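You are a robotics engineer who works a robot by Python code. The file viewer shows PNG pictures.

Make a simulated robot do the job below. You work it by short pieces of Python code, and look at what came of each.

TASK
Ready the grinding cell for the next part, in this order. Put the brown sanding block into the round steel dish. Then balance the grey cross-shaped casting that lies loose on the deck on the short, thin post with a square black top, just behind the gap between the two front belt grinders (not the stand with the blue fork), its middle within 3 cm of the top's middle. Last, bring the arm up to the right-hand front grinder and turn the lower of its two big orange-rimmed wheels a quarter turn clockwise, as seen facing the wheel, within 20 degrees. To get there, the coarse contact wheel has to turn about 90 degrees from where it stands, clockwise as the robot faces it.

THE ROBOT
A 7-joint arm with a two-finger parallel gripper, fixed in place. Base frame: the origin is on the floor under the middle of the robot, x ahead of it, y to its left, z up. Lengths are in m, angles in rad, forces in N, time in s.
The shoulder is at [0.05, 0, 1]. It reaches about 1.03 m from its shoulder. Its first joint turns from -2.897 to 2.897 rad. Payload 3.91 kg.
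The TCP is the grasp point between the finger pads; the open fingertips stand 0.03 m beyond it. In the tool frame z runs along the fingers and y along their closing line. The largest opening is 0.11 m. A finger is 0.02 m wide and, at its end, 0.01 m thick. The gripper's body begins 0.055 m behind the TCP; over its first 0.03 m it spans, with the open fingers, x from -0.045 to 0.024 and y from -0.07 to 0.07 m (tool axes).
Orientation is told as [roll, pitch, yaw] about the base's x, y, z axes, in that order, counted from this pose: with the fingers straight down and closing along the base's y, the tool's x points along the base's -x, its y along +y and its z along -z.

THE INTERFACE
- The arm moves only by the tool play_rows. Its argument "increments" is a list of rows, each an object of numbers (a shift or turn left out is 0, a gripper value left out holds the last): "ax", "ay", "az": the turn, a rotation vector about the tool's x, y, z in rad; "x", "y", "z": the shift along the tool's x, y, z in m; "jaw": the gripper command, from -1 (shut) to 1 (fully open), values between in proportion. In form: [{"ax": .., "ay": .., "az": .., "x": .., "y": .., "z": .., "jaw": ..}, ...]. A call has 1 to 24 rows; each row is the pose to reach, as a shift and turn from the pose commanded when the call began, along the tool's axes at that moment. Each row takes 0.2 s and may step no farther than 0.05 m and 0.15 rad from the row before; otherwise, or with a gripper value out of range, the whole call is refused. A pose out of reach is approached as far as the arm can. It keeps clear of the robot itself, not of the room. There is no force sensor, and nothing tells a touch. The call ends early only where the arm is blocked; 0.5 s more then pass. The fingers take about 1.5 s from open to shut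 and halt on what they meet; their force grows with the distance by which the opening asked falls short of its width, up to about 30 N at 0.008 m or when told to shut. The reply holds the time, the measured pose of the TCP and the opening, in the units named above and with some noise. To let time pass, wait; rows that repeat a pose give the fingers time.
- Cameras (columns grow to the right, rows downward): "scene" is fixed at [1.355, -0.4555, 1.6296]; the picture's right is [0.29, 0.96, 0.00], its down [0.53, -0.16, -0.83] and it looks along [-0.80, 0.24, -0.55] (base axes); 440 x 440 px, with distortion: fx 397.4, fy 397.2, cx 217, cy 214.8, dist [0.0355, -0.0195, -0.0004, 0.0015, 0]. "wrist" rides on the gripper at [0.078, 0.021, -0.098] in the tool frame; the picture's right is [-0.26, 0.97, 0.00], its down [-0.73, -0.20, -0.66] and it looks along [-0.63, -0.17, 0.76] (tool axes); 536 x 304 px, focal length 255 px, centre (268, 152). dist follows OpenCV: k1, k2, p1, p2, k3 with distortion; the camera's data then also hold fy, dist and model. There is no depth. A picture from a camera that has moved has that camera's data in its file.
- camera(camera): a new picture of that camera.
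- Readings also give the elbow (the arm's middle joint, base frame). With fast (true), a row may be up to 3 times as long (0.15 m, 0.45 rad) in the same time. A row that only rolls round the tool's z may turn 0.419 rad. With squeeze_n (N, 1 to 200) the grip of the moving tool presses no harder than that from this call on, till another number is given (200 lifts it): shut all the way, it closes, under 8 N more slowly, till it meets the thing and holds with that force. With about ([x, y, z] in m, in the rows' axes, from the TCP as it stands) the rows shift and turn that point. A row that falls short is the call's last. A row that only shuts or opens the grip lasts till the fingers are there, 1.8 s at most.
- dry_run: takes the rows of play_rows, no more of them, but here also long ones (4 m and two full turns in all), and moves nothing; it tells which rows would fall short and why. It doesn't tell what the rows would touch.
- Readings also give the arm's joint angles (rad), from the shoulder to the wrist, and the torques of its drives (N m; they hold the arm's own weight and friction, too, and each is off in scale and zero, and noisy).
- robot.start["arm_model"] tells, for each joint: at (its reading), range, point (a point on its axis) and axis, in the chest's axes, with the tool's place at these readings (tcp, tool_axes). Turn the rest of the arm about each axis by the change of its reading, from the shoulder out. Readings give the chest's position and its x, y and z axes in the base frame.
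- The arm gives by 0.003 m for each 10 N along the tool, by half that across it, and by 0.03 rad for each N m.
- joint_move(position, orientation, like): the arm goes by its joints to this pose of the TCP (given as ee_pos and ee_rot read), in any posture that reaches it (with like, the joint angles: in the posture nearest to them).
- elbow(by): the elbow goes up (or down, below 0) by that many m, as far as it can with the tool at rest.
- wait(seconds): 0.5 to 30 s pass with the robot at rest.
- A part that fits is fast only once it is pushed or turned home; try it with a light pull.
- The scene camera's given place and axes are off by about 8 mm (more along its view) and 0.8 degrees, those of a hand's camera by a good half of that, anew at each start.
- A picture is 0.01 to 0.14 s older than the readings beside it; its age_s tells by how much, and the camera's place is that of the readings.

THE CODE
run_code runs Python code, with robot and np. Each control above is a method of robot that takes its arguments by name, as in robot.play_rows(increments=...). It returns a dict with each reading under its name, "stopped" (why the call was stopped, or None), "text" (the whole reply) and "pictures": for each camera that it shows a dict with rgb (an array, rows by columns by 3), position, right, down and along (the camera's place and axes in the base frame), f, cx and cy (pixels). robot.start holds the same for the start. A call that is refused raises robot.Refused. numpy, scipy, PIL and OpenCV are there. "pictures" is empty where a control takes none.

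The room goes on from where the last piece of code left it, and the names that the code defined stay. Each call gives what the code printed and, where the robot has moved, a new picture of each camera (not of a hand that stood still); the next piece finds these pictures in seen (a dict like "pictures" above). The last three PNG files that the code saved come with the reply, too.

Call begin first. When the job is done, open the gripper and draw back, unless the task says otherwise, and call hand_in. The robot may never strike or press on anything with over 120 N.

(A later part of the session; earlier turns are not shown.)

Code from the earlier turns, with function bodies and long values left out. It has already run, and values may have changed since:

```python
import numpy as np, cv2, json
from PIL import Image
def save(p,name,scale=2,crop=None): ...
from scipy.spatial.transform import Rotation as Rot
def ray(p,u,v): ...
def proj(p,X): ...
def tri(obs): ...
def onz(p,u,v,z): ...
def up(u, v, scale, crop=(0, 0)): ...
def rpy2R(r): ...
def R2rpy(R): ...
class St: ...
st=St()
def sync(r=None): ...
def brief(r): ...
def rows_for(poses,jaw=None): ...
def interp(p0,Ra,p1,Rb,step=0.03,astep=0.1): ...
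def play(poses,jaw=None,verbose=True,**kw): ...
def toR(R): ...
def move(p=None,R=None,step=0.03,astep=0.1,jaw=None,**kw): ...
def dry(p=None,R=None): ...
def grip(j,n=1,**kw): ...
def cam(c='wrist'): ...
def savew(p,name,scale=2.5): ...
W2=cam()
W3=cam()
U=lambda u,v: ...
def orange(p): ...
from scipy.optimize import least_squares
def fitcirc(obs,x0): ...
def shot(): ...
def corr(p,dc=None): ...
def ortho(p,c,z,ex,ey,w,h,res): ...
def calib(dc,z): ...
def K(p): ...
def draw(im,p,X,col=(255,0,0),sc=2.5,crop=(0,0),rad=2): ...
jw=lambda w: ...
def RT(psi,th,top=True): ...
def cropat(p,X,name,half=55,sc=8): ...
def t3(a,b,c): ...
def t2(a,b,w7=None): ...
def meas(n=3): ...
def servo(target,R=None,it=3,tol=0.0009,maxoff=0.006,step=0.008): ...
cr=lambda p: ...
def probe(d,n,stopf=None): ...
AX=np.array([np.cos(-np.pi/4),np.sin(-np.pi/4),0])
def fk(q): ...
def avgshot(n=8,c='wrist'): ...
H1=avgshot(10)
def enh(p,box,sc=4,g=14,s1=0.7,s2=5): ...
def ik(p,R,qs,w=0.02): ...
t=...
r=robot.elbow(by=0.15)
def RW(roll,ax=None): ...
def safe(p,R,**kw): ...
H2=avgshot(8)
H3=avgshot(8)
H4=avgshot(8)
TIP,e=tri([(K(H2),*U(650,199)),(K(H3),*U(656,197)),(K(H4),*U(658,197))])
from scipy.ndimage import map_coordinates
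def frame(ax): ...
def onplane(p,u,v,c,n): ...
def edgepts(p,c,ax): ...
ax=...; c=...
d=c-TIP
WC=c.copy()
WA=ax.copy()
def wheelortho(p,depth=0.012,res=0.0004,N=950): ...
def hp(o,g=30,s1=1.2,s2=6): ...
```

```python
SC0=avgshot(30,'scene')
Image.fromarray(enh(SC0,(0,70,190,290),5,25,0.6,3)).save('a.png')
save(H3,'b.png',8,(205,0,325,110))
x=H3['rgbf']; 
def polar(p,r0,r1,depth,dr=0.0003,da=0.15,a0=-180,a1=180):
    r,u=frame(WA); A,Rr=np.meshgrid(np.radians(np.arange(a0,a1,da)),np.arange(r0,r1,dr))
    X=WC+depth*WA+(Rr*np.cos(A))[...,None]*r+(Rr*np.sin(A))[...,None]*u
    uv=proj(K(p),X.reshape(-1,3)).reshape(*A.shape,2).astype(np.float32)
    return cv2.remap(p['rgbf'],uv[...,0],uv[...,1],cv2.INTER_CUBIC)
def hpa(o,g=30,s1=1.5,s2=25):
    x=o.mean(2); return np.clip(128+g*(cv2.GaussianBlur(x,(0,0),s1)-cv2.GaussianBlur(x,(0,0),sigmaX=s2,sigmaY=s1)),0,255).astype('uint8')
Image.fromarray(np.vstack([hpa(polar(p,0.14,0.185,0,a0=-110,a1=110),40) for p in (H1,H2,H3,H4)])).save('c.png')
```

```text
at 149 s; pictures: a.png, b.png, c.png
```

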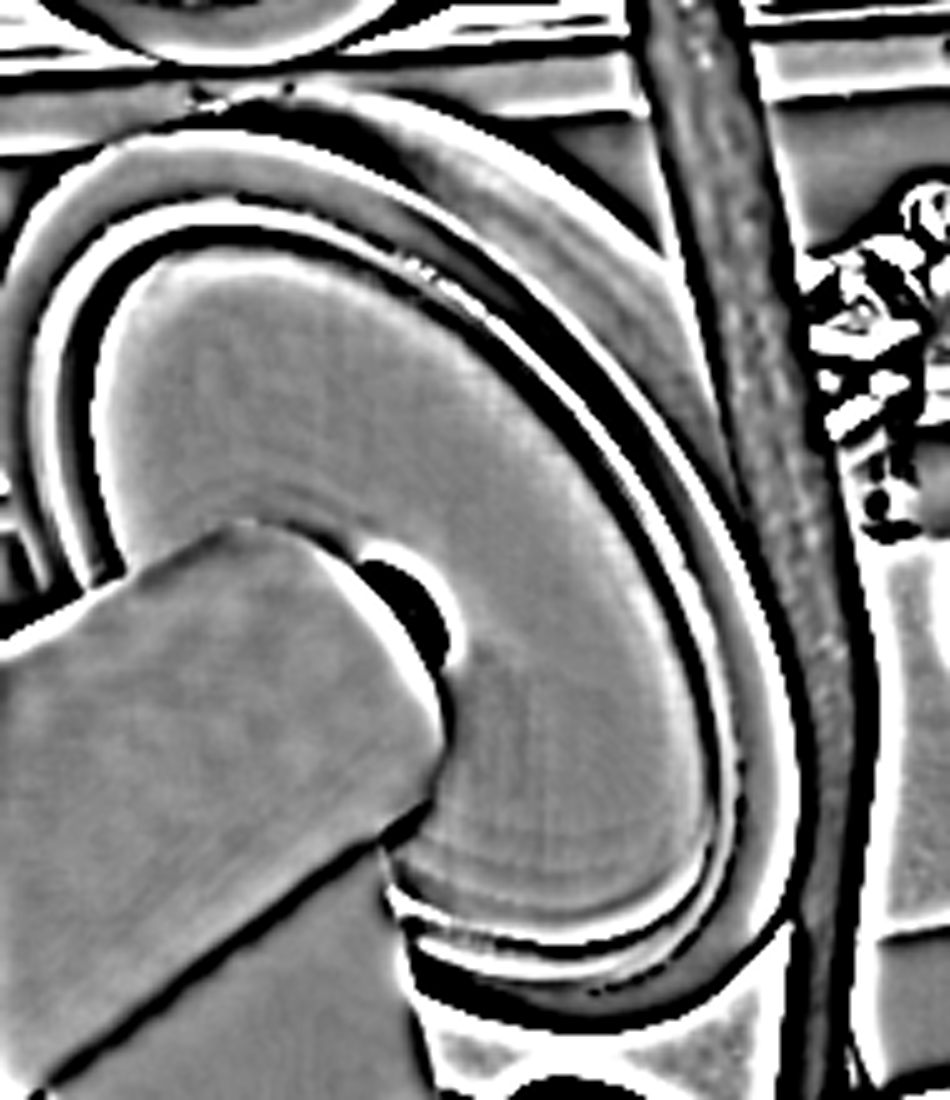

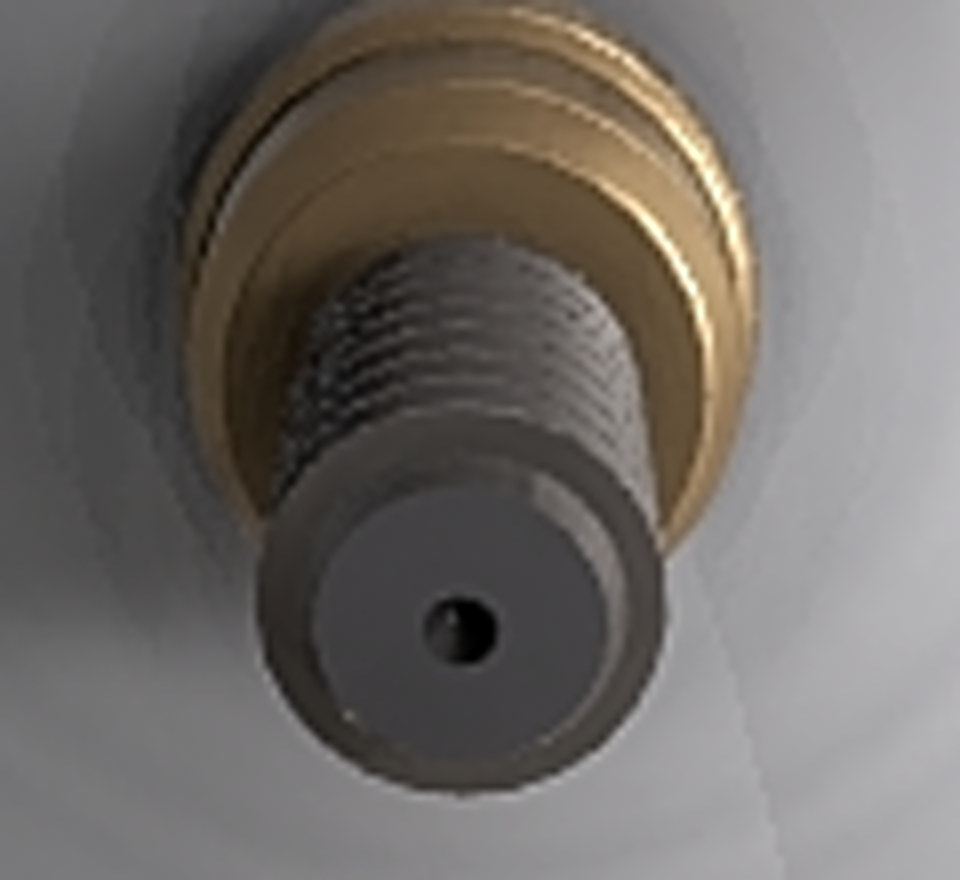

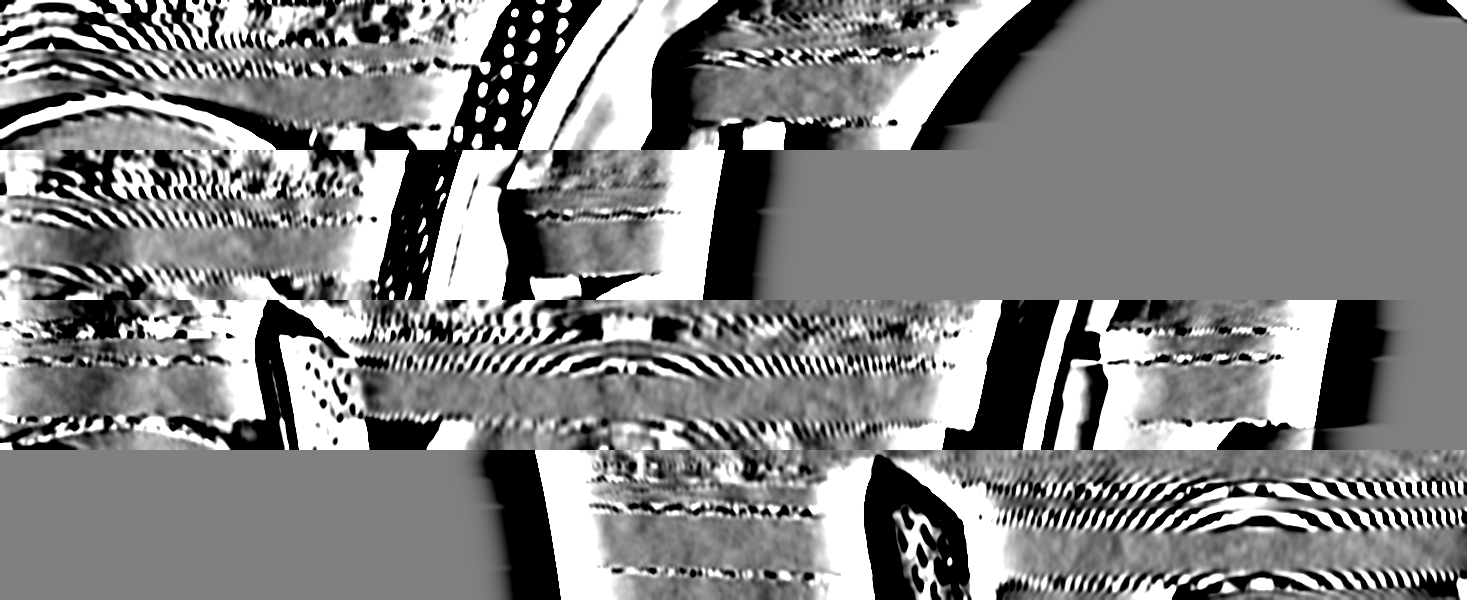

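```python
AX=np.array([np.cos(np.radians(-42)),np.sin(np.radians(-42)),0]); WR,WU=frame(AX)
safe(TIP-0.09*AX,RW(-np.pi/2),step=0.02)
# look at the right side of the rim; fingertips stay 6 cm off the wheel
pR=WC-0.09*AX+0.115*WR
safe(TIP-0.09*AX+0.115*WR,RW(-np.pi/2),step=0.02)
safe(pR,RW(-np.pi/2),step=0.015); robot.wait(seconds=0.5)
T1=avgshot(30); savew(T1,'a.png')
Image.fromarray(enh(T1,(0,0,536,304),2.5,40,0.8,4)).save('b.png')
```

```text
t 152.1 pos [0.547, -0.3718, 1.2714] rot [1.571, 0.001, -2.303] w 0.1099 stop None
  q [-0.586, 1.023, -1.939, 2.039, 2.457, 0.84, 0.054] tau [0.18, -11.57, -14.27, -5.95, 1.01, 0.14, 0.0] elb [0.3636, 0.1612, 1.229]
t 153.8 pos [0.4704, -0.4562, 1.271] rot [1.569, 0.0, -2.301] w 0.1099 stop None
  q [-0.358, 0.92, -1.895, 2.039, 2.452, 1.044, -0.056] tau [-0.29, -11.46, -12.99, -6.73, 1.27, 0.06, 0.03] elb [0.3675, 0.078, 1.262]
t 155.3 pos [0.518, -0.5043, 1.2702] rot [1.569, 0.0, -2.303] w 0.1099 stop None
  q [-0.211, 0.944, -1.766, 1.855, 2.496, 0.97, -0.017] tau [-0.76, -13.24, -15.0, -5.1, 1.14, 0.18, 0.02] elb [0.3859, 0.0331, 1.2538]
at 156 s; pictures: scene, wrist, a.png, b.png
```

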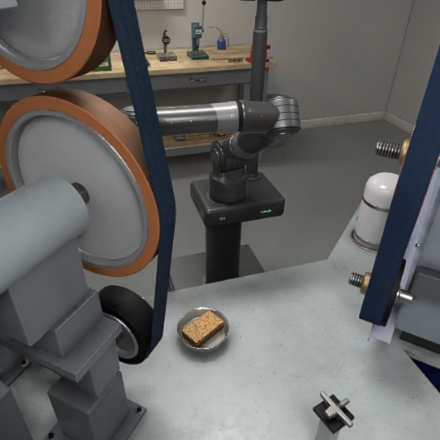

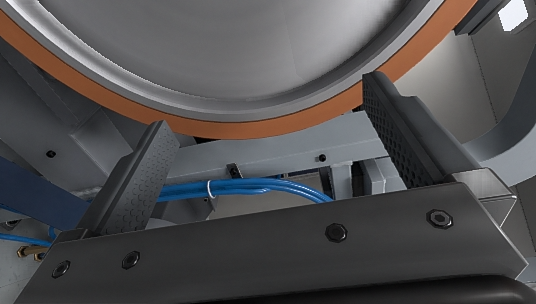

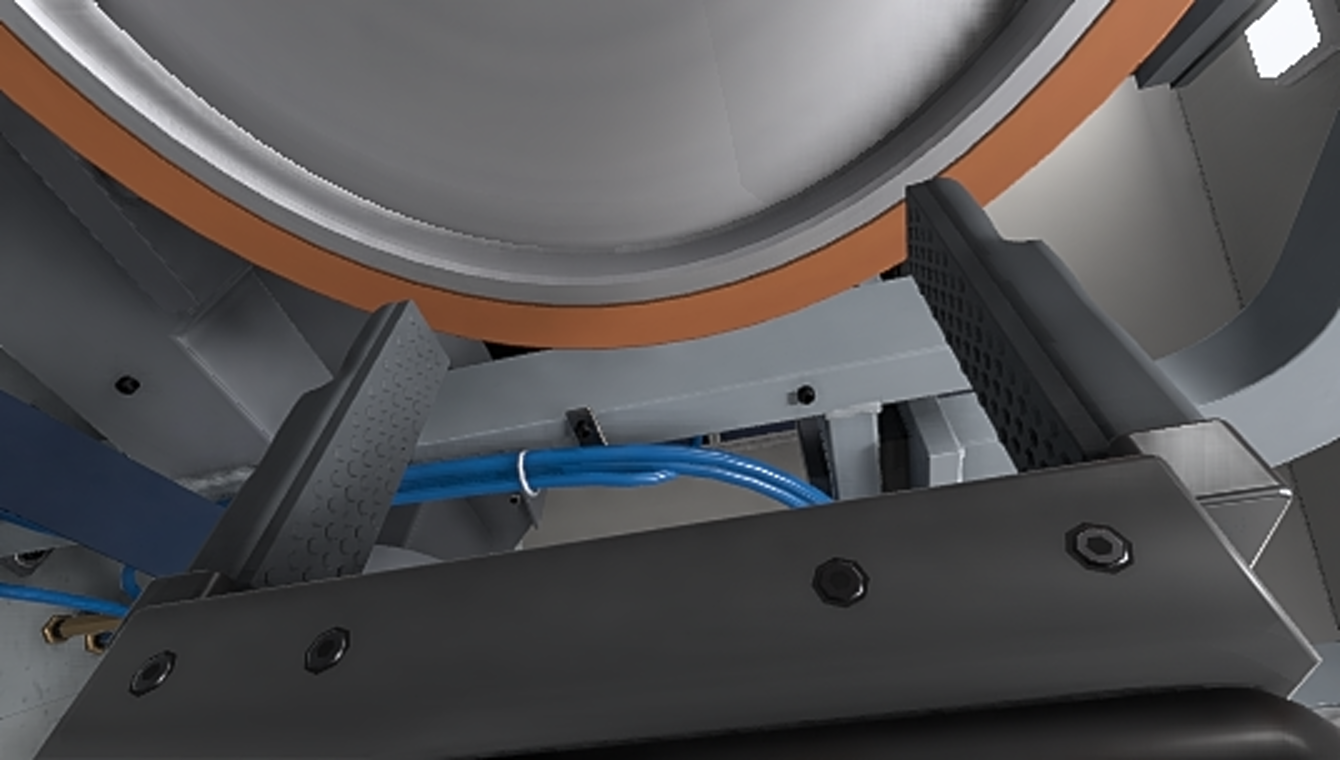

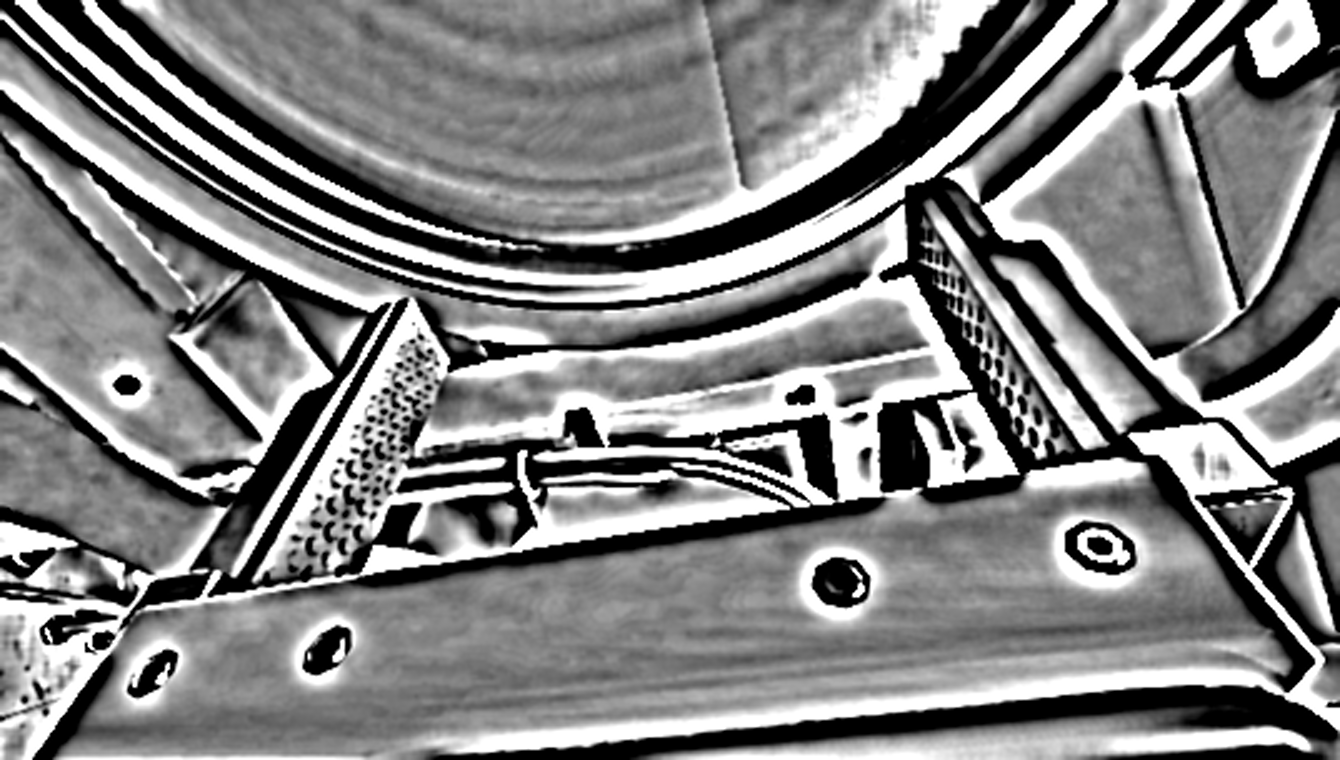

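```python
from scipy.ndimage import binary_erosion, gaussian_filter
def fitview(p):
    c=WC.copy()
    for it in range(2):
        e=edgepts(p,c,WA); r,u=frame(WA)
        def f(x):
            cc=WC+x[0]*r+x[1]*u+x[2]*WA
            return np.r_[[ (np.linalg.norm(onplane(K(p),*a,cc,WA)-cc)-0.1587)*1000 for a,b in e],x*100]
        x=least_squares(f,np.zeros(3),loss='cauchy',x_scale=0.01).x; c=WC+x[0]*r+x[1]*u+x[2]*WA
    return c
def strip(p,s1=2.0,s2=10,da=0.2):
    c=fitview(p); r,u=frame(WA)
    A,Rr=np.meshgrid(np.radians(np.arange(-180,180,da)),np.arange(0.158,0.179,0.0005))
    X=c+(Rr*np.cos(A))[...,None]*r+(Rr*np.sin(A))[...,None]*u
    uv=proj(K(p),X.reshape(-1,3)).reshape(*A.shape,2).astype(np.float32)
    o=cv2.remap(p['rgbf'],uv[...,0],uv[...,1],cv2.INTER_LINEAR)
    im=p['rgbf']; m=(((im[...,0]-im[...,2])/(im.sum(2)+10))>0.2)
    m=binary_erosion(m,iterations=3)
    M=cv2.remap(m.astype(np.float32),uv[...,0],uv[...,1],cv2.INTER_LINEAR)>0.99
    x=np.log(o[...,0]+o[...,1]+5); w=M.astype(float)
    g=lambda a,sg:gaussian_filter(a,sg,mode=('constant','wrap'))
    h=g(x*w,s1)/(g(w,s1)+1e-6)-g(x*w,(s1,s2))/(g(w,(s1,s2))+1e-6)
    M&=(g(w,(0,s2*0.6))>0.9)
    return h*M,M
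def xc(a,b,da=0.2):
    (ha,Ma),(hb,Mb)=a,b; F=lambda x:np.fft.rfft(x,axis=1); c=lambda x,y:np.fft.irfft(np.conj(F(x))*F(y),axis=1).sum(0)
    la=np.clip(ha,-0.004,0.004); lb=np.clip(hb,-0.004,0.004); Ma=Ma*1.;Mb=Mb*1.
    n=c(Ma,Mb); cc=c(la,lb)/np.sqrt(np.maximum(c(la**2,Mb)*c(Ma,lb**2),1e-18)); sc=np.where(n>600,cc*np.sqrt(np.maximum(n,0)/100),0)
    out=[]; s_=sc.copy()
    for k in range(3):
        i=np.argmax(s_); out.append((round((i*da+180)%360-180,1),round(float(cc[i]),2),int(n[i]),round(float(sc[i]),2))); s_[np.arange(i-15,i+16)%len(s_)]=0
    return out
ST={n:strip(p) for n,p in dict(H1=H1,H2=H2,H3=H3,H4=H4,T1=T1).items()}
def show(L,name,g=25000): Image.fromarray(np.vstack([np.clip(128+g*h,0,255).astype('uint8').repeat(2,0) for h,_ in L])).save(name)
show(ST.values(),'a.png')
for a,b in [('T1','H3'),('T1','H2'),('T1','H4'),('T1','H1'),('H2','H3'),('H3','H4'),('H1','H2')]: print(a,b,xc(ST[a],ST[b]))
```

```text
T1 H3 [(np.float64(-103.4), 0.39, 3605, 2.32), (np.float64(-135.2), 0.5, 2004, 2.25), (np.float64(-75.4), 0.34, 3520, 2.04)]
T1 H2 [(np.float64(-72.6), 0.37, 3527, 2.19), (np.float64(-0.2), 0.31, 3600, 1.85), (np.float64(134.8), 0.4, 1796, 1.7)]
T1 H4 [(np.float64(-0.6), 0.41, 4131, 2.65), (np.float64(-144.8), 0.43, 2117, 1.99), (np.float64(132.6), 0.46, 1613, 1.85)]
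T1 H1 [(np.float64(0.0), 0.55, 5576, 4.1), (np.float64(47.6), 0.38, 2979, 2.08), (np.float64(-31.6), 0.34, 3618, 2.04)]
H2 H3 [(np.float64(-0.8), 0.7, 1742, 2.94), (np.float64(-107.2), 0.38, 2576, 1.92), (np.float64(-121.8), 0.52, 1261, 1.85)]
H3 H4 [(np.float64(-86.8), 0.36, 4409, 2.4), (np.float64(-92.6), 0.3, 4279, 1.96), (np.float64(-0.6), 0.77, 626, 1.92)]
H1 H2 [(np.float64(-0.4), 0.5, 3937, 3.11), (np.float64(-158.8), 0.37, 2801, 1.98), (np.float64(25.6), 0.23, 5967, 1.77)]
at 156 s; pictures: a.png
```

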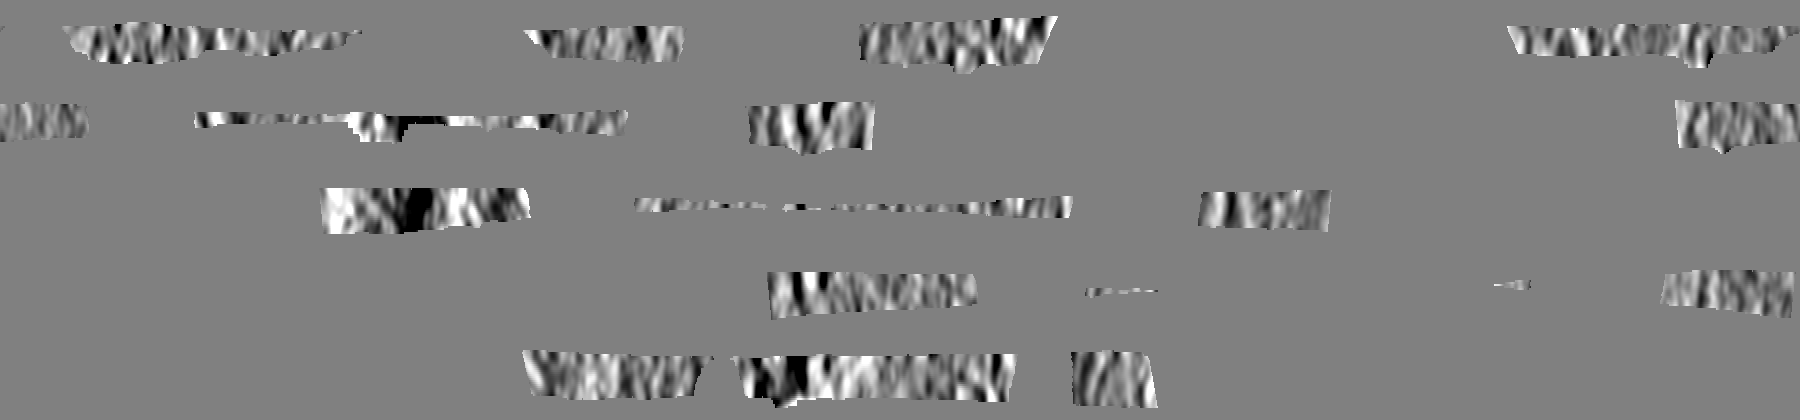

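```python
def rimpose(phi,rad=0.115,back=0.09):
    return WC-back*AX+rad*(np.cos(phi)*WR+np.sin(phi)*WU), RW(-np.pi/2-phi)
def arc(ph0,ph1,**kw):
    n=int(np.ceil(abs(ph1-ph0)/0.1)); P=[rimpose(ph0+(ph1-ph0)*i/n,**kw) for i in range(1,n+1)]
    r=robot.dry_run(increments=rows_for(P[:24]))
    if 'every row is in reach' not in r['text']: print('NOT MOVED',r['text']); return False
    play(P); return True
TB={0:T1}
d2r=np.radians
if arc(0,d2r(45)): robot.wait(seconds=0.5); TB[45]=avgshot(30)
if arc(d2r(45),d2r(90)): robot.wait(seconds=0.5); TB[90]=avgshot(30)
SB={k:strip(p) for k,p in TB.items()}
show(SB.values(),'a.png')
for a,b in [(0,45),(45,90),(0,90)]: print(a,b,xc(SB[a],SB[b]))
```

```text
t 157.7 pos [0.541, -0.4811, 1.3541] rot [1.574, -0.787, -2.309] w 0.1099 stop None
  q [-0.173, 1.108, -2.025, 1.709, 2.386, 1.038, -0.398] tau [-0.61, -14.97, -14.66, -3.84, 1.08, -0.6, -0.03] elb [0.4197, 0.0296, 1.2013]
t 160.2 pos [0.5949, -0.4205, 1.3867] rot [0.747, -1.569, -1.479] w 0.1099 stop None
  q [-0.201, 1.241, -2.201, 1.632, 2.328, 1.049, -0.901] tau [-0.36, -16.83, -14.34, -2.59, 0.98, -0.82, -0.02] elb [0.4383, 0.0466, 1.1566]
0 45 [(np.float64(-0.2), 0.68, 5962, 5.28), (np.float64(46.4), 0.23, 10549, 2.4), (np.float64(136.0), 0.45, 2104, 2.07)]
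45 90 [(np.float64(0.0), 0.78, 5422, 5.77), (np.float64(59.0), 0.27, 5969, 2.05), (np.float64(39.8), 0.22, 8103, 1.94)]
0 90 [(np.float64(-0.4), 0.81, 2391, 3.97), (np.float64(-165.6), 0.51, 1676, 2.1), (np.float64(-150.2), 0.79, 634, 2.0)]
at 161 s; pictures: scene, wrist, a.png
```

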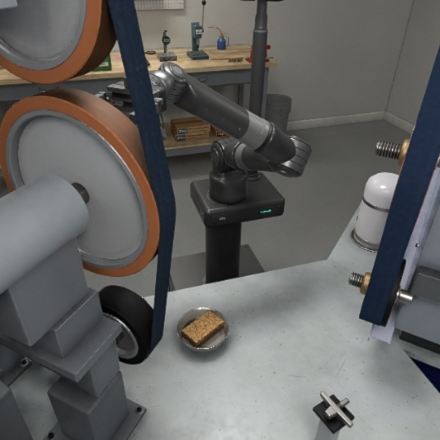

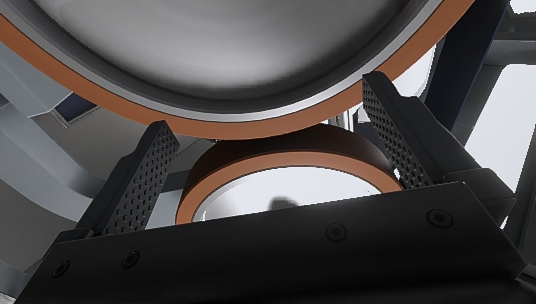

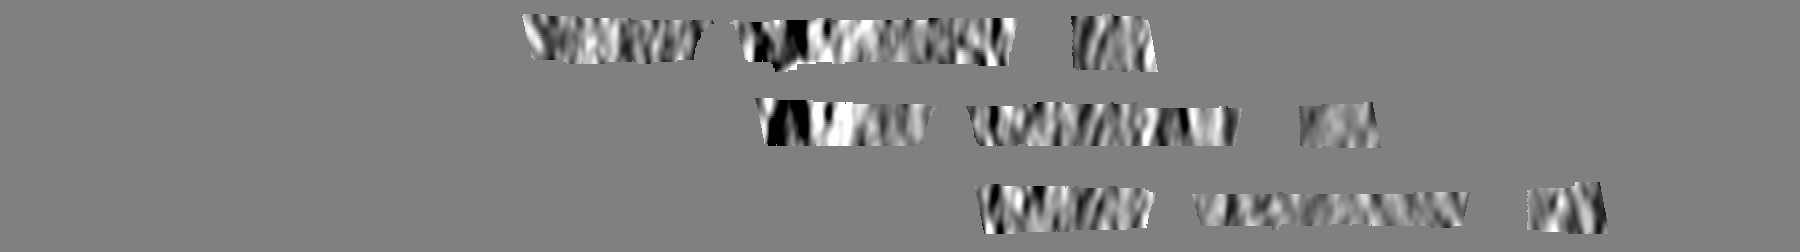

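```python
for p in (H2,H3,H4,TB[0],TB[45],TB[90]):
    d=fitview(p)-TIP; print('centre rel. tip (right,up,axis)',np.array([d@WR,d@WU,d@AX]))
o,d=ray(K(H3),*up(470,232,8,(205,0)))
ts=np.linspace(0.1,0.3,2001); X=o+ts[:,None]*d-TIP; rad=np.linalg.norm(X-(X@AX)[:,None]*AX,axis=1); i=np.argmax(rad<0.0175); print('nut face depth',X[i]@AX,rad.min())
safe(TIP-0.09*AX+0.115*WU,RW(-np.pi),step=0.02)
safe(TIP-0.09*AX,RW(-np.pi),step=0.02)
safe(TIP-0.045*AX,RW(-np.pi),step=0.015)
pm,Rm=servo(TIP-0.045*AX); print(Rot.from_matrix(RW(-np.pi).T@Rm).as_rotvec())
H5=avgshot(4); im=cv2.resize(H5['rgb'],None,fx=2.5,fy=2.5,interpolation=cv2.INTER_CUBIC)
for dep,rr in ((0,0.0),(0.004,0.018),(0.04,0.018)):
    draw(im,K(H5),TIP+dep*AX+rr*(np.cos(t:=np.linspace(0,2*np.pi,24))[:,None]*WR+np.sin(t)[:,None]*WU))
Image.fromarray(im).save('a.png')
```

```text
centre rel. tip (right,up,axis) [0.0048 0.0001 0.0694]
centre rel. tip (right,up,axis) [0.0065 0.0023 0.0698]
centre rel. tip (right,up,axis) [0.005  0.0076 0.0699]
centre rel. tip (right,up,axis) [0.0043 0.0023 0.069 ]
centre rel. tip (right,up,axis) [0.0034 0.0018 0.0675]
centre rel. tip (right,up,axis) [0.0062 0.0023 0.0688]
nut face depth 0.04973861200097585 0.0007297385456768033
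t 162.0 pos [0.5463, -0.3714, 1.3859] rot [1.476, -1.567, -2.206] w 0.1099 stop None
  q [-0.326, 1.237, -2.278, 1.81, 2.276, 1.124, -0.955] tau [0.16, -14.68, -13.17, -3.42, 0.83, -0.99, 0.09] elb [0.4274, 0.0989, 1.1595]
t 163.5 pos [0.5474, -0.3729, 1.2716] rot [1.467, -1.566, -2.196] w 0.1099 stop None
  q [-0.372, 1.414, -2.162, 2.039, 2.48, 1.133, -1.084] tau [-0.32, -15.89, -14.89, -3.24, 1.0, -0.68, 0.05] elb [0.444, 0.1182, 1.0884]
t 164.9 pos [0.5795, -0.4014, 1.2704] rot [1.081, -1.567, -1.813] w 0.1099 stop None
  q [-0.304, 1.415, -2.121, 1.922, 2.512, 1.077, -1.052] tau [-0.79, -15.76, -15.62, -2.16, 1.13, -0.66, -0.03] elb [0.4509, 0.0909, 1.0865]
servo [ 0.5794 -0.4012  1.2704] err [0.0006 0.0006 0.0004] cmd off [0. 0. 0.] rpy [ 1.156 -1.568 -1.886] tau [-0.25, -16.01, -15.51, -2.42, 1.02, -0.71, 0.0]
[-0.003   0.0011  0.0026]
at 167 s; pictures: scene, wrist, a.png
```

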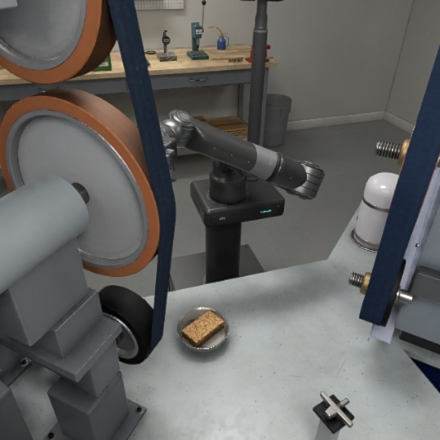

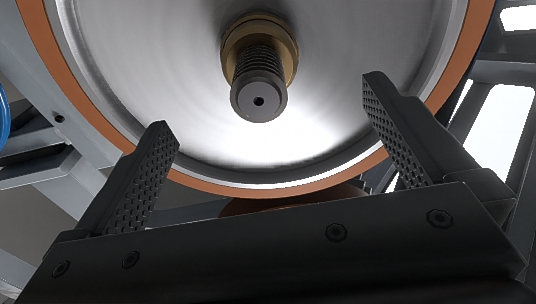

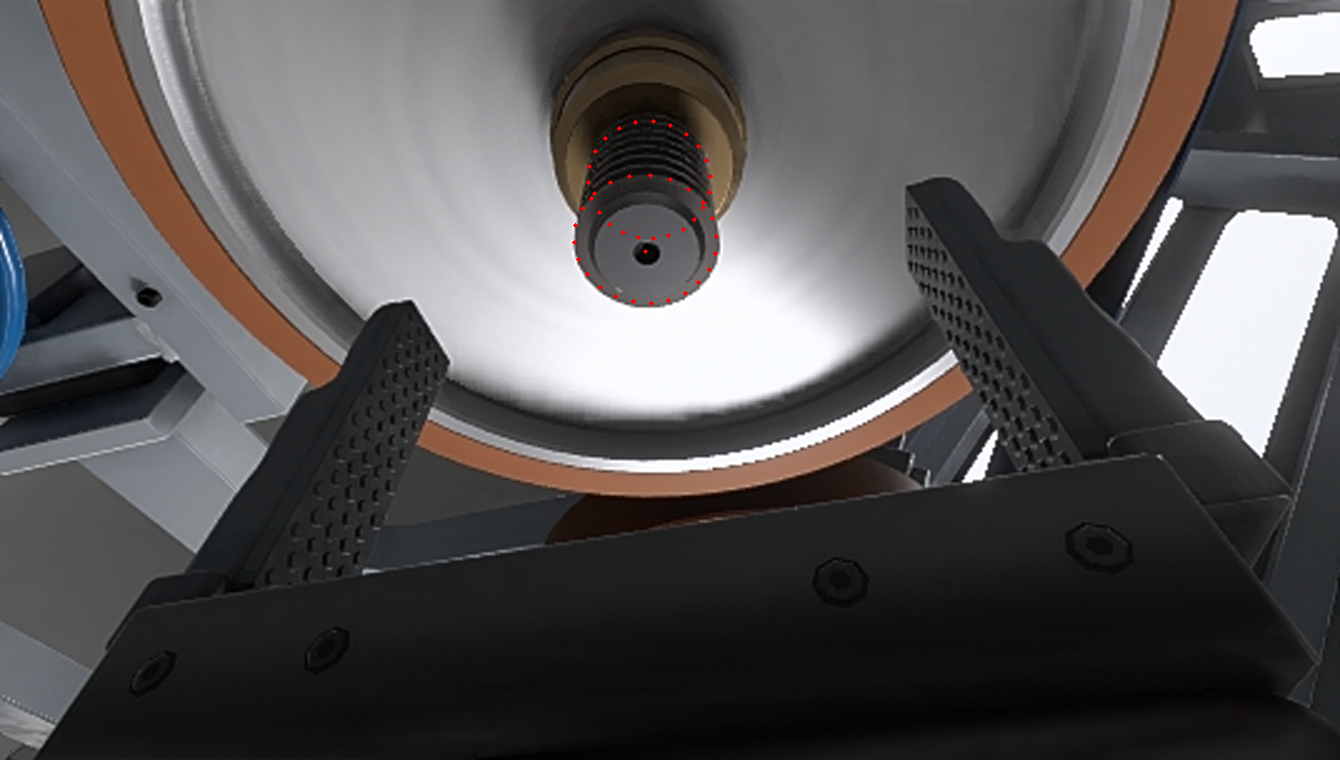

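```python
AX=np.array([np.cos(d2r(-42.8)),np.sin(d2r(-42.8)),0]); WR,WU=frame(AX)
GT=TIP+0.003*AX
grip(jw(0.07),1,verbose=False)
safe(GT,RW(-np.pi),step=0.008)
pm,Rm=servo(GT)
B0=avgshot(30); SC0=avgshot(30,'scene')
grip(jw(0.045),1,verbose=False)
grip(-1,1,squeeze_n=200); pm,Rm=meas(2); print(pm,st.last['width'],st.last['joint torques'])
B1=avgshot(30); savew(B1,'a.png')
```

```text
t 169.5 pos [0.6174, -0.4345, 1.2712] rot [-2.024, -1.567, 1.276] w 0.0699 stop None
  q [-0.232, 1.412, -2.077, 1.78, 2.529, 0.983, -1.025] tau [-0.71, -16.9, -15.87, -1.49, 0.96, -0.68, 0.03] elb [0.4601, 0.0624, 1.0838]
servo [ 0.6151 -0.4349  1.2707] err [ 0.0007 -0.0009  0.0007] cmd off [-0.0017  0.0009  0.001 ] rpy [-2.014  -1.565   1.2675] tau [-0.38, -17.0, -16.25, -1.53, 0.91, -0.77, 0.0]
t 176.9 pos [0.6154, -0.4356, 1.271] rot [-2.03, -1.567, 1.28] w 0.0349 stop None
  q [-0.234, 1.41, -2.079, 1.784, 2.524, 0.983, -1.026] tau [-3.26, -16.42, -16.36, -2.79, 1.3, 0.76, -0.21] elb [0.4552, 0.0584, 1.0877]
[ 0.6154 -0.4356  1.271 ] 0.0349 [-3.55, -16.43, -16.05, -3.14, 1.56, 1.0, -0.16]
at 178 s; pictures: scene, wrist, a.png
```

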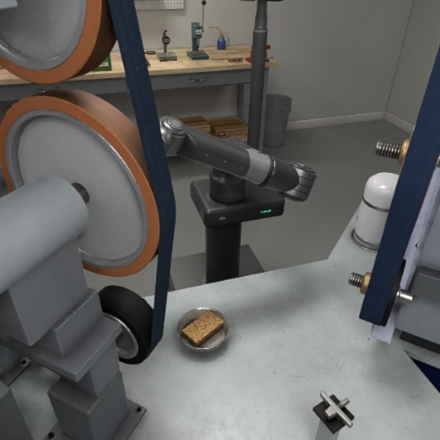

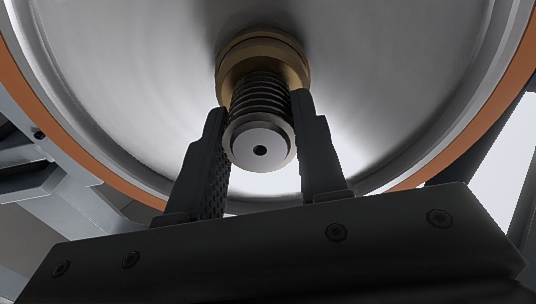

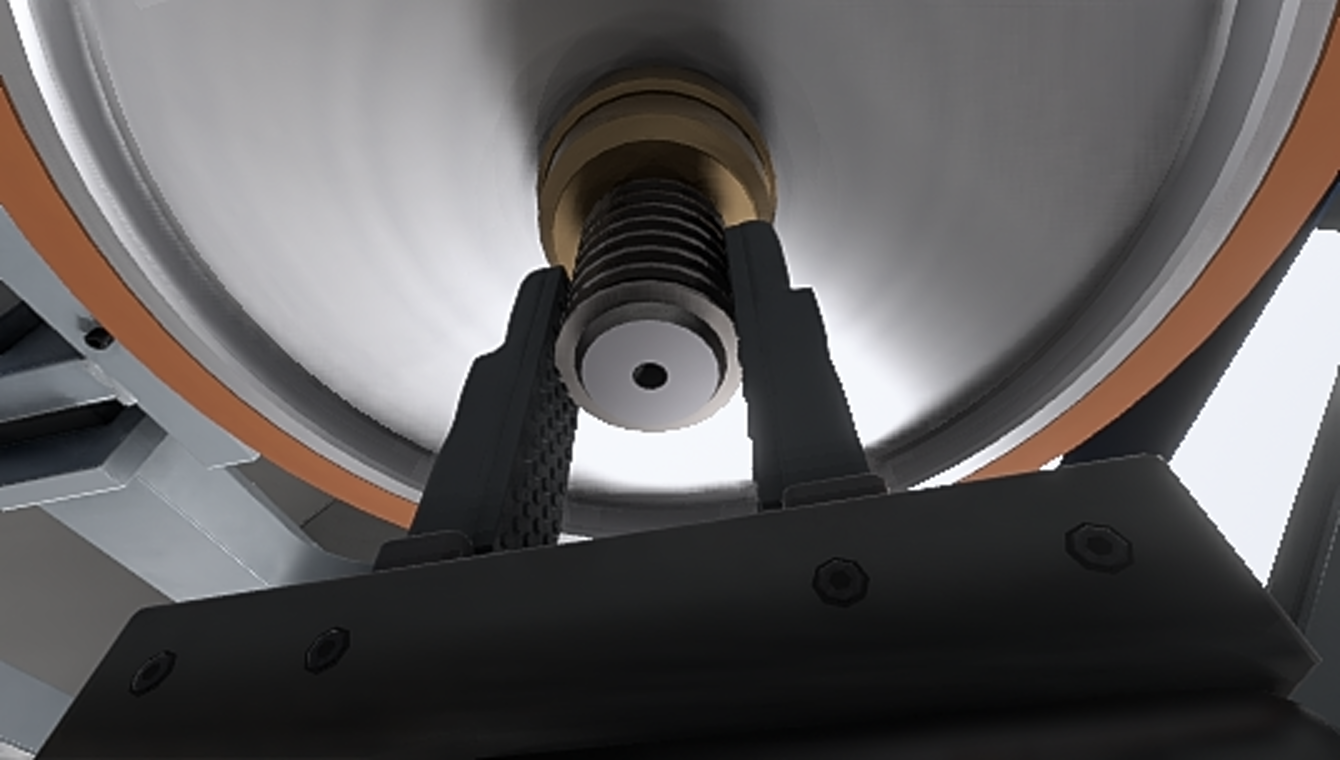

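```python
def roll(a0,a1,n):
    P=[(st.p.copy(),RW(a0+(a1-a0)*(0.5-0.5*np.cos(np.pi*i/n)))) for i in range(1,n+1)]
    r=robot.dry_run(increments=rows_for(P))
    if 'every row is in reach' not in r['text']: print('NOT MOVED',r['text']); return False
    play(P); return True
roll(-np.pi,-np.pi+d2r(7),6); roll(-np.pi+d2r(7),-np.pi+d2r(15),6)
pm,Rm=meas(2); print(np.degrees(Rot.from_matrix(RW(-np.pi).T@Rm).as_rotvec()),st.last['joint torques'])
B2=avgshot(30); SC1=avgshot(30,'scene')
s1,s2=strip(B1),strip(B2); show([s1,s2],'a.png')
print(xc(s1,s2)); 
for k in SB: print(k,xc(SB[k],s1),xc(SB[k],s2))
dif=(SC1['rgbf']-SC0['rgbf']).mean(2); dif-=cv2.GaussianBlur(dif,(0,0),8)
save(np.clip(128+40*dif,0,255).astype('uint8'),'b.png',2.5)
```

```text
t 179.4 pos [0.6153, -0.4355, 1.2711] rot [1.559, -1.466, -2.311] w 0.0349 stop None
  q [-0.25, 1.379, -2.054, 1.784, 2.513, 0.965, -0.948] tau [-3.29, -17.21, -18.12, -2.42, 2.07, -0.37, 0.36] elb [0.4546, 0.0645, 1.0995]
t 180.9 pos [0.6152, -0.4355, 1.2713] rot [1.557, -1.317, -2.307] w 0.0349 stop None
  q [-0.274, 1.33, -2.014, 1.782, 2.499, 0.934, -0.857] tau [-3.13, -17.48, -17.6, -2.65, 1.43, -0.44, 0.42] elb [0.4472, 0.0737, 1.1185]
[ 0.2564  0.1255 14.6842] [-2.6, -17.16, -18.62, -2.98, 2.05, 1.04, -0.24]
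[(np.float64(-13.8), 0.65, 6819, 5.35), (np.float64(-34.4), 0.35, 3239, 1.96), (np.float64(6.6), 0.26, 3750, 1.57)]
0 [(np.float64(-1.0), 0.49, 3934, 3.09), (np.float64(143.2), 0.42, 2345, 2.01), (np.float64(-163.2), 0.33, 2731, 1.73)] [(np.float64(-15.0), 0.56, 4159, 3.64), (np.float64(-54.0), 0.35, 2137, 1.63), (np.float64(-71.6), 0.38, 1667, 1.56)]
45 [(np.float64(-1.0), 0.39, 3721, 2.35), (np.float64(75.8), 0.47, 1868, 2.03), (np.float64(176.2), 0.37, 2630, 1.88)] [(np.float64(-15.0), 0.45, 3966, 2.84), (np.float64(-90.8), 0.41, 2484, 2.03), (np.float64(116.4), 0.41, 2477, 2.03)]
90 [(np.float64(114.4), 0.45, 2457, 2.21), (np.float64(-29.2), 0.36, 3415, 2.11), (np.float64(-40.8), 0.33, 3855, 2.04)] [(np.float64(-14.2), 0.8, 939, 2.46), (np.float64(-90.4), 0.4, 3474, 2.37), (np.float64(-43.0), 0.38, 3360, 2.2)]
at 182 s; pictures: scene, wrist, a.png, b.png
```

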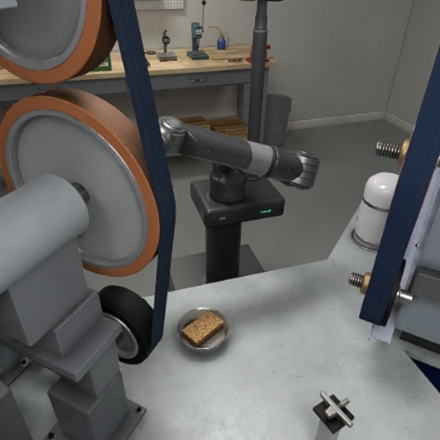

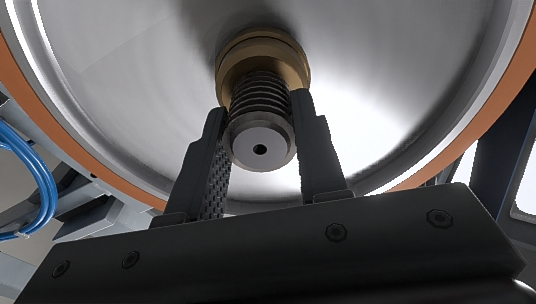

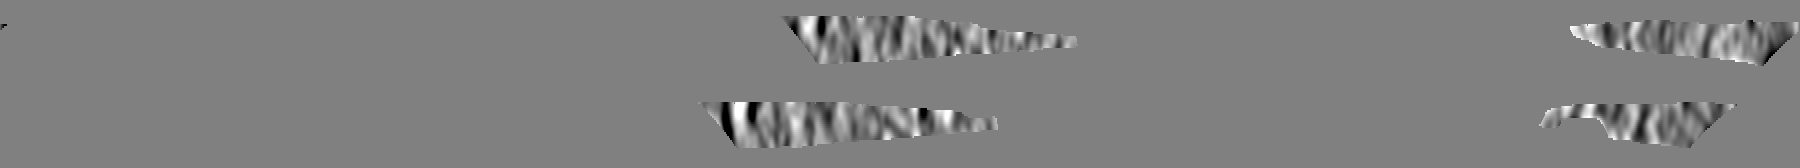

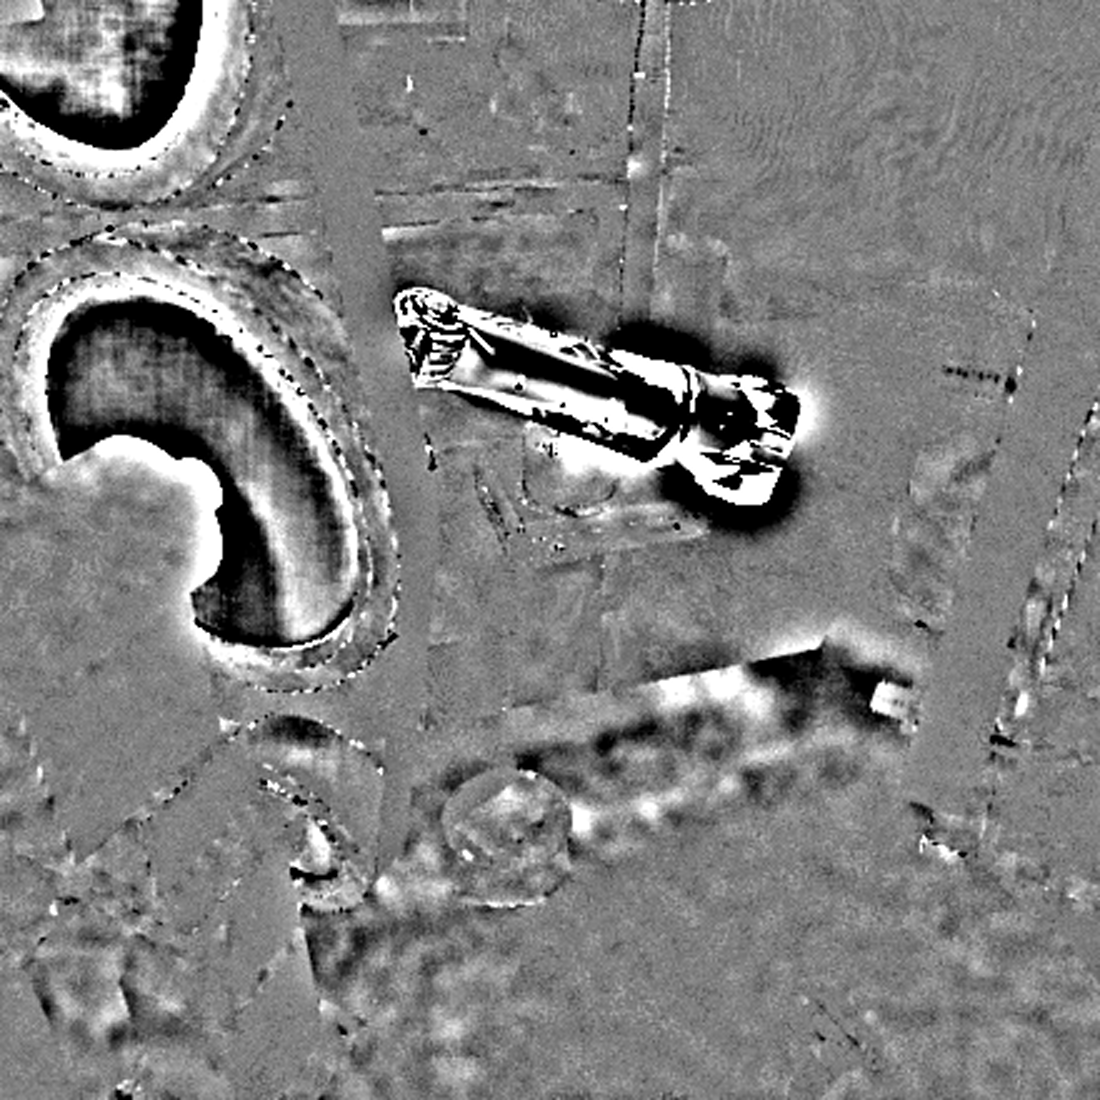

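```python
prev=s2
for a0,a1 in ((15,40),(40,65),(65,90)):
    if not roll(-np.pi+d2r(a0),-np.pi+d2r(a1),14): break
    pm,Rm=meas(2); print('hand roll',np.degrees(Rot.from_matrix(RW(-np.pi).T@Rm).as_rotvec()),st.last['joint torques'],st.last['width'])
    B=avgshot(20); sb=strip(B); print(' vs prev',xc(prev,sb)[:2]); print(' vs gripped start',xc(s1,sb)[:2]); prev=sb
B3=B
```

```text
t 184.9 pos [0.6137, -0.4344, 1.2709] rot [1.572, -0.881, -2.325] w 0.0347 stop None
  q [-0.335, 1.197, -1.908, 1.787, 2.491, 0.838, -0.579] tau [-6.34, -14.67, -16.46, -4.73, 1.78, 2.02, -0.11] elb [0.4294, 0.0917, 1.1664]
hand roll [ 0.2198 -0.287  39.8365] [-6.01, -14.95, -16.4, -5.1, 0.69, 0.32, 0.28] 0.0347
 vs prev [(np.float64(-22.8), 0.67, 5049, 4.78), (np.float64(-12.6), 0.38, 3915, 2.39)]
 vs gripped start [(np.float64(-36.8), 0.69, 4673, 4.72), (np.float64(-26.8), 0.29, 3695, 1.74)]
t 189.0 pos [0.6133, -0.434, 1.2709] rot [1.57, -0.448, -2.322] w 0.0346 stop None
  q [-0.382, 1.051, -1.798, 1.787, 2.492, 0.742, -0.325] tau [-5.33, -15.11, -14.82, -7.41, 0.99, 0.54, 0.51] elb [0.399, 0.0994, 1.2138]
hand roll [ 0.2553 -0.2721 64.732 ] [-4.98, -13.64, -16.03, -8.21, 1.9, 1.74, 0.06] 0.0345
 vs prev [(np.float64(-21.6), 0.49, 4165, 3.13), (np.float64(17.6), 0.65, 608, 1.6)]
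 vs gripped start [(np.float64(-58.6), 0.33, 4485, 2.23), (np.float64(120.6), 0.4, 2188, 1.89)]
t 192.9 pos [0.6133, -0.4338, 1.2711] rot [1.571, -0.012, -2.323] w 0.034 stop None
  q [-0.415, 0.897, -1.682, 1.787, 2.527, 0.644, -0.094] tau [-3.27, -14.36, -14.66, -8.58, 1.45, 1.08, 0.56] elb [0.365, 0.0977, 1.2675]
hand roll [ 0.2476 -0.1306 89.8854] [-3.47, -13.4, -13.95, -8.58, 1.33, 1.52, 0.13] 0.034
 vs prev [(np.float64(102.8), 0.49, 1895, 2.13), (np.float64(7.0), 0.47, 2059, 2.12)]
 vs gripped start [(np.float64(87.0), 0.31, 3429, 1.84), (np.float64(-77.0), 0.26, 4806, 1.81)]
at 194 s; pictures: scene, wrist
```

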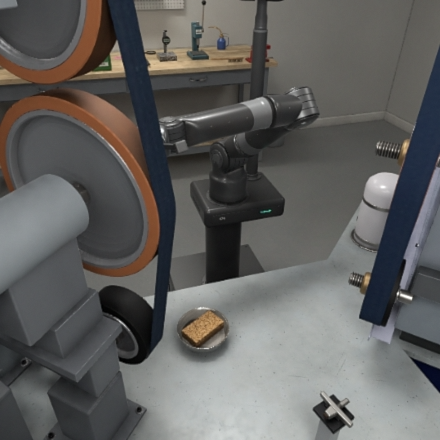

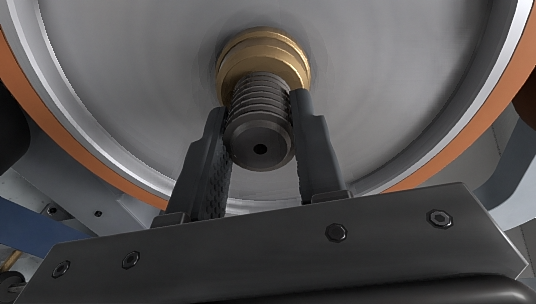

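```python
grip(jw(0.045),1,verbose=False); grip(jw(0.07),1,verbose=False)
safe(TIP-0.09*AX,RW(-np.pi/2),step=0.012); grip(1,1,verbose=False)
def survey(phis):
    out={}
    safe(TIP-0.09*AX+0.115*WR,RW(-np.pi/2),step=0.02,verbose=False)
    safe(*rimpose(0),step=0.015,verbose=False); cur=0
    for ph in phis:
        if ph!=cur and not arc(d2r(cur),d2r(ph)): break
        cur=ph; robot.wait(seconds=0.5); out[ph]=strip(avgshot(30))
    if cur!=0: arc(d2r(cur),0)
    return out
SA=survey([0,-45])
def merge(L):
    W=sum(M*1. for h,M in L); return sum(h for h,M in L)/np.maximum(W,1),W>0
REF=merge(list(SB.values()))
for k in SA:
    for j in SB: print('after',k,'ref',j,[tuple(map(float,x)) for x in xc(SB[j],SA[k])[:2]])
print('merged',xc(REF,merge(list(SA.values()))))
show([REF]+list(SA.values()),'a.png')
```

```text
t 197.7 pos [0.5495, -0.3717, 1.2708] rot [1.572, 0.003, -2.316] w 0.07 stop None
  q [-0.661, 0.862, -1.864, 2.033, 2.499, 0.705, -0.143] tau [0.14, -10.34, -12.72, -6.65, 0.79, 0.27, -0.01] elb [0.3173, 0.1617, 1.2837]
t 204.5 pos [0.5404, -0.4817, 1.1891] rot [1.565, 0.785, -2.322] w 0.1098 stop None
  q [-0.257, 0.656, -1.391, 1.976, 2.754, 0.785, 0.168] tau [-0.7, -11.56, -10.58, -6.9, 0.68, 0.9, 0.05] elb [0.3132, 0.0289, 1.3313]
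t 207.0 pos [0.5193, -0.5051, 1.2708] rot [1.569, -0.001, -2.318] w 0.1098 stop None
  q [-0.251, 0.794, -1.665, 1.852, 2.482, 0.846, -0.175] tau [-0.28, -11.68, -12.73, -6.99, 1.11, 0.49, -0.02] elb [0.3462, 0.0369, 1.2985]
after 0 ref 0 [(-1.2, 0.35, 10974.0, 3.69), (-29.2, 0.24, 6939.0, 1.97)]
after 0 ref 45 [(-77.0, 0.57, 6143.0, 4.45), (-1.4, 0.52, 6106.0, 4.06)]
after 0 ref 90 [(-77.0, 0.49, 6159.0, 3.81), (-59.2, 0.3, 5713.0, 2.27)]
after -45 ref 0 [(-77.0, 0.47, 6800.0, 3.85), (30.4, 0.46, 3160.0, 2.59)]
after -45 ref 45 [(-76.4, 0.66, 6938.0, 5.51), (9.0, 0.55, 1736.0, 2.29)]
after -45 ref 90 [(-76.6, 0.74, 4943.0, 5.2), (-179.4, 0.26, 5207.0, 1.84)]
merged [(np.float64(-76.8), 0.59, 13323, 6.83), (np.float64(-1.2), 0.34, 12044, 3.72), (np.float64(-48.2), 0.2, 15668, 2.48)]
at 207 s; pictures: scene, wrist, a.png
```

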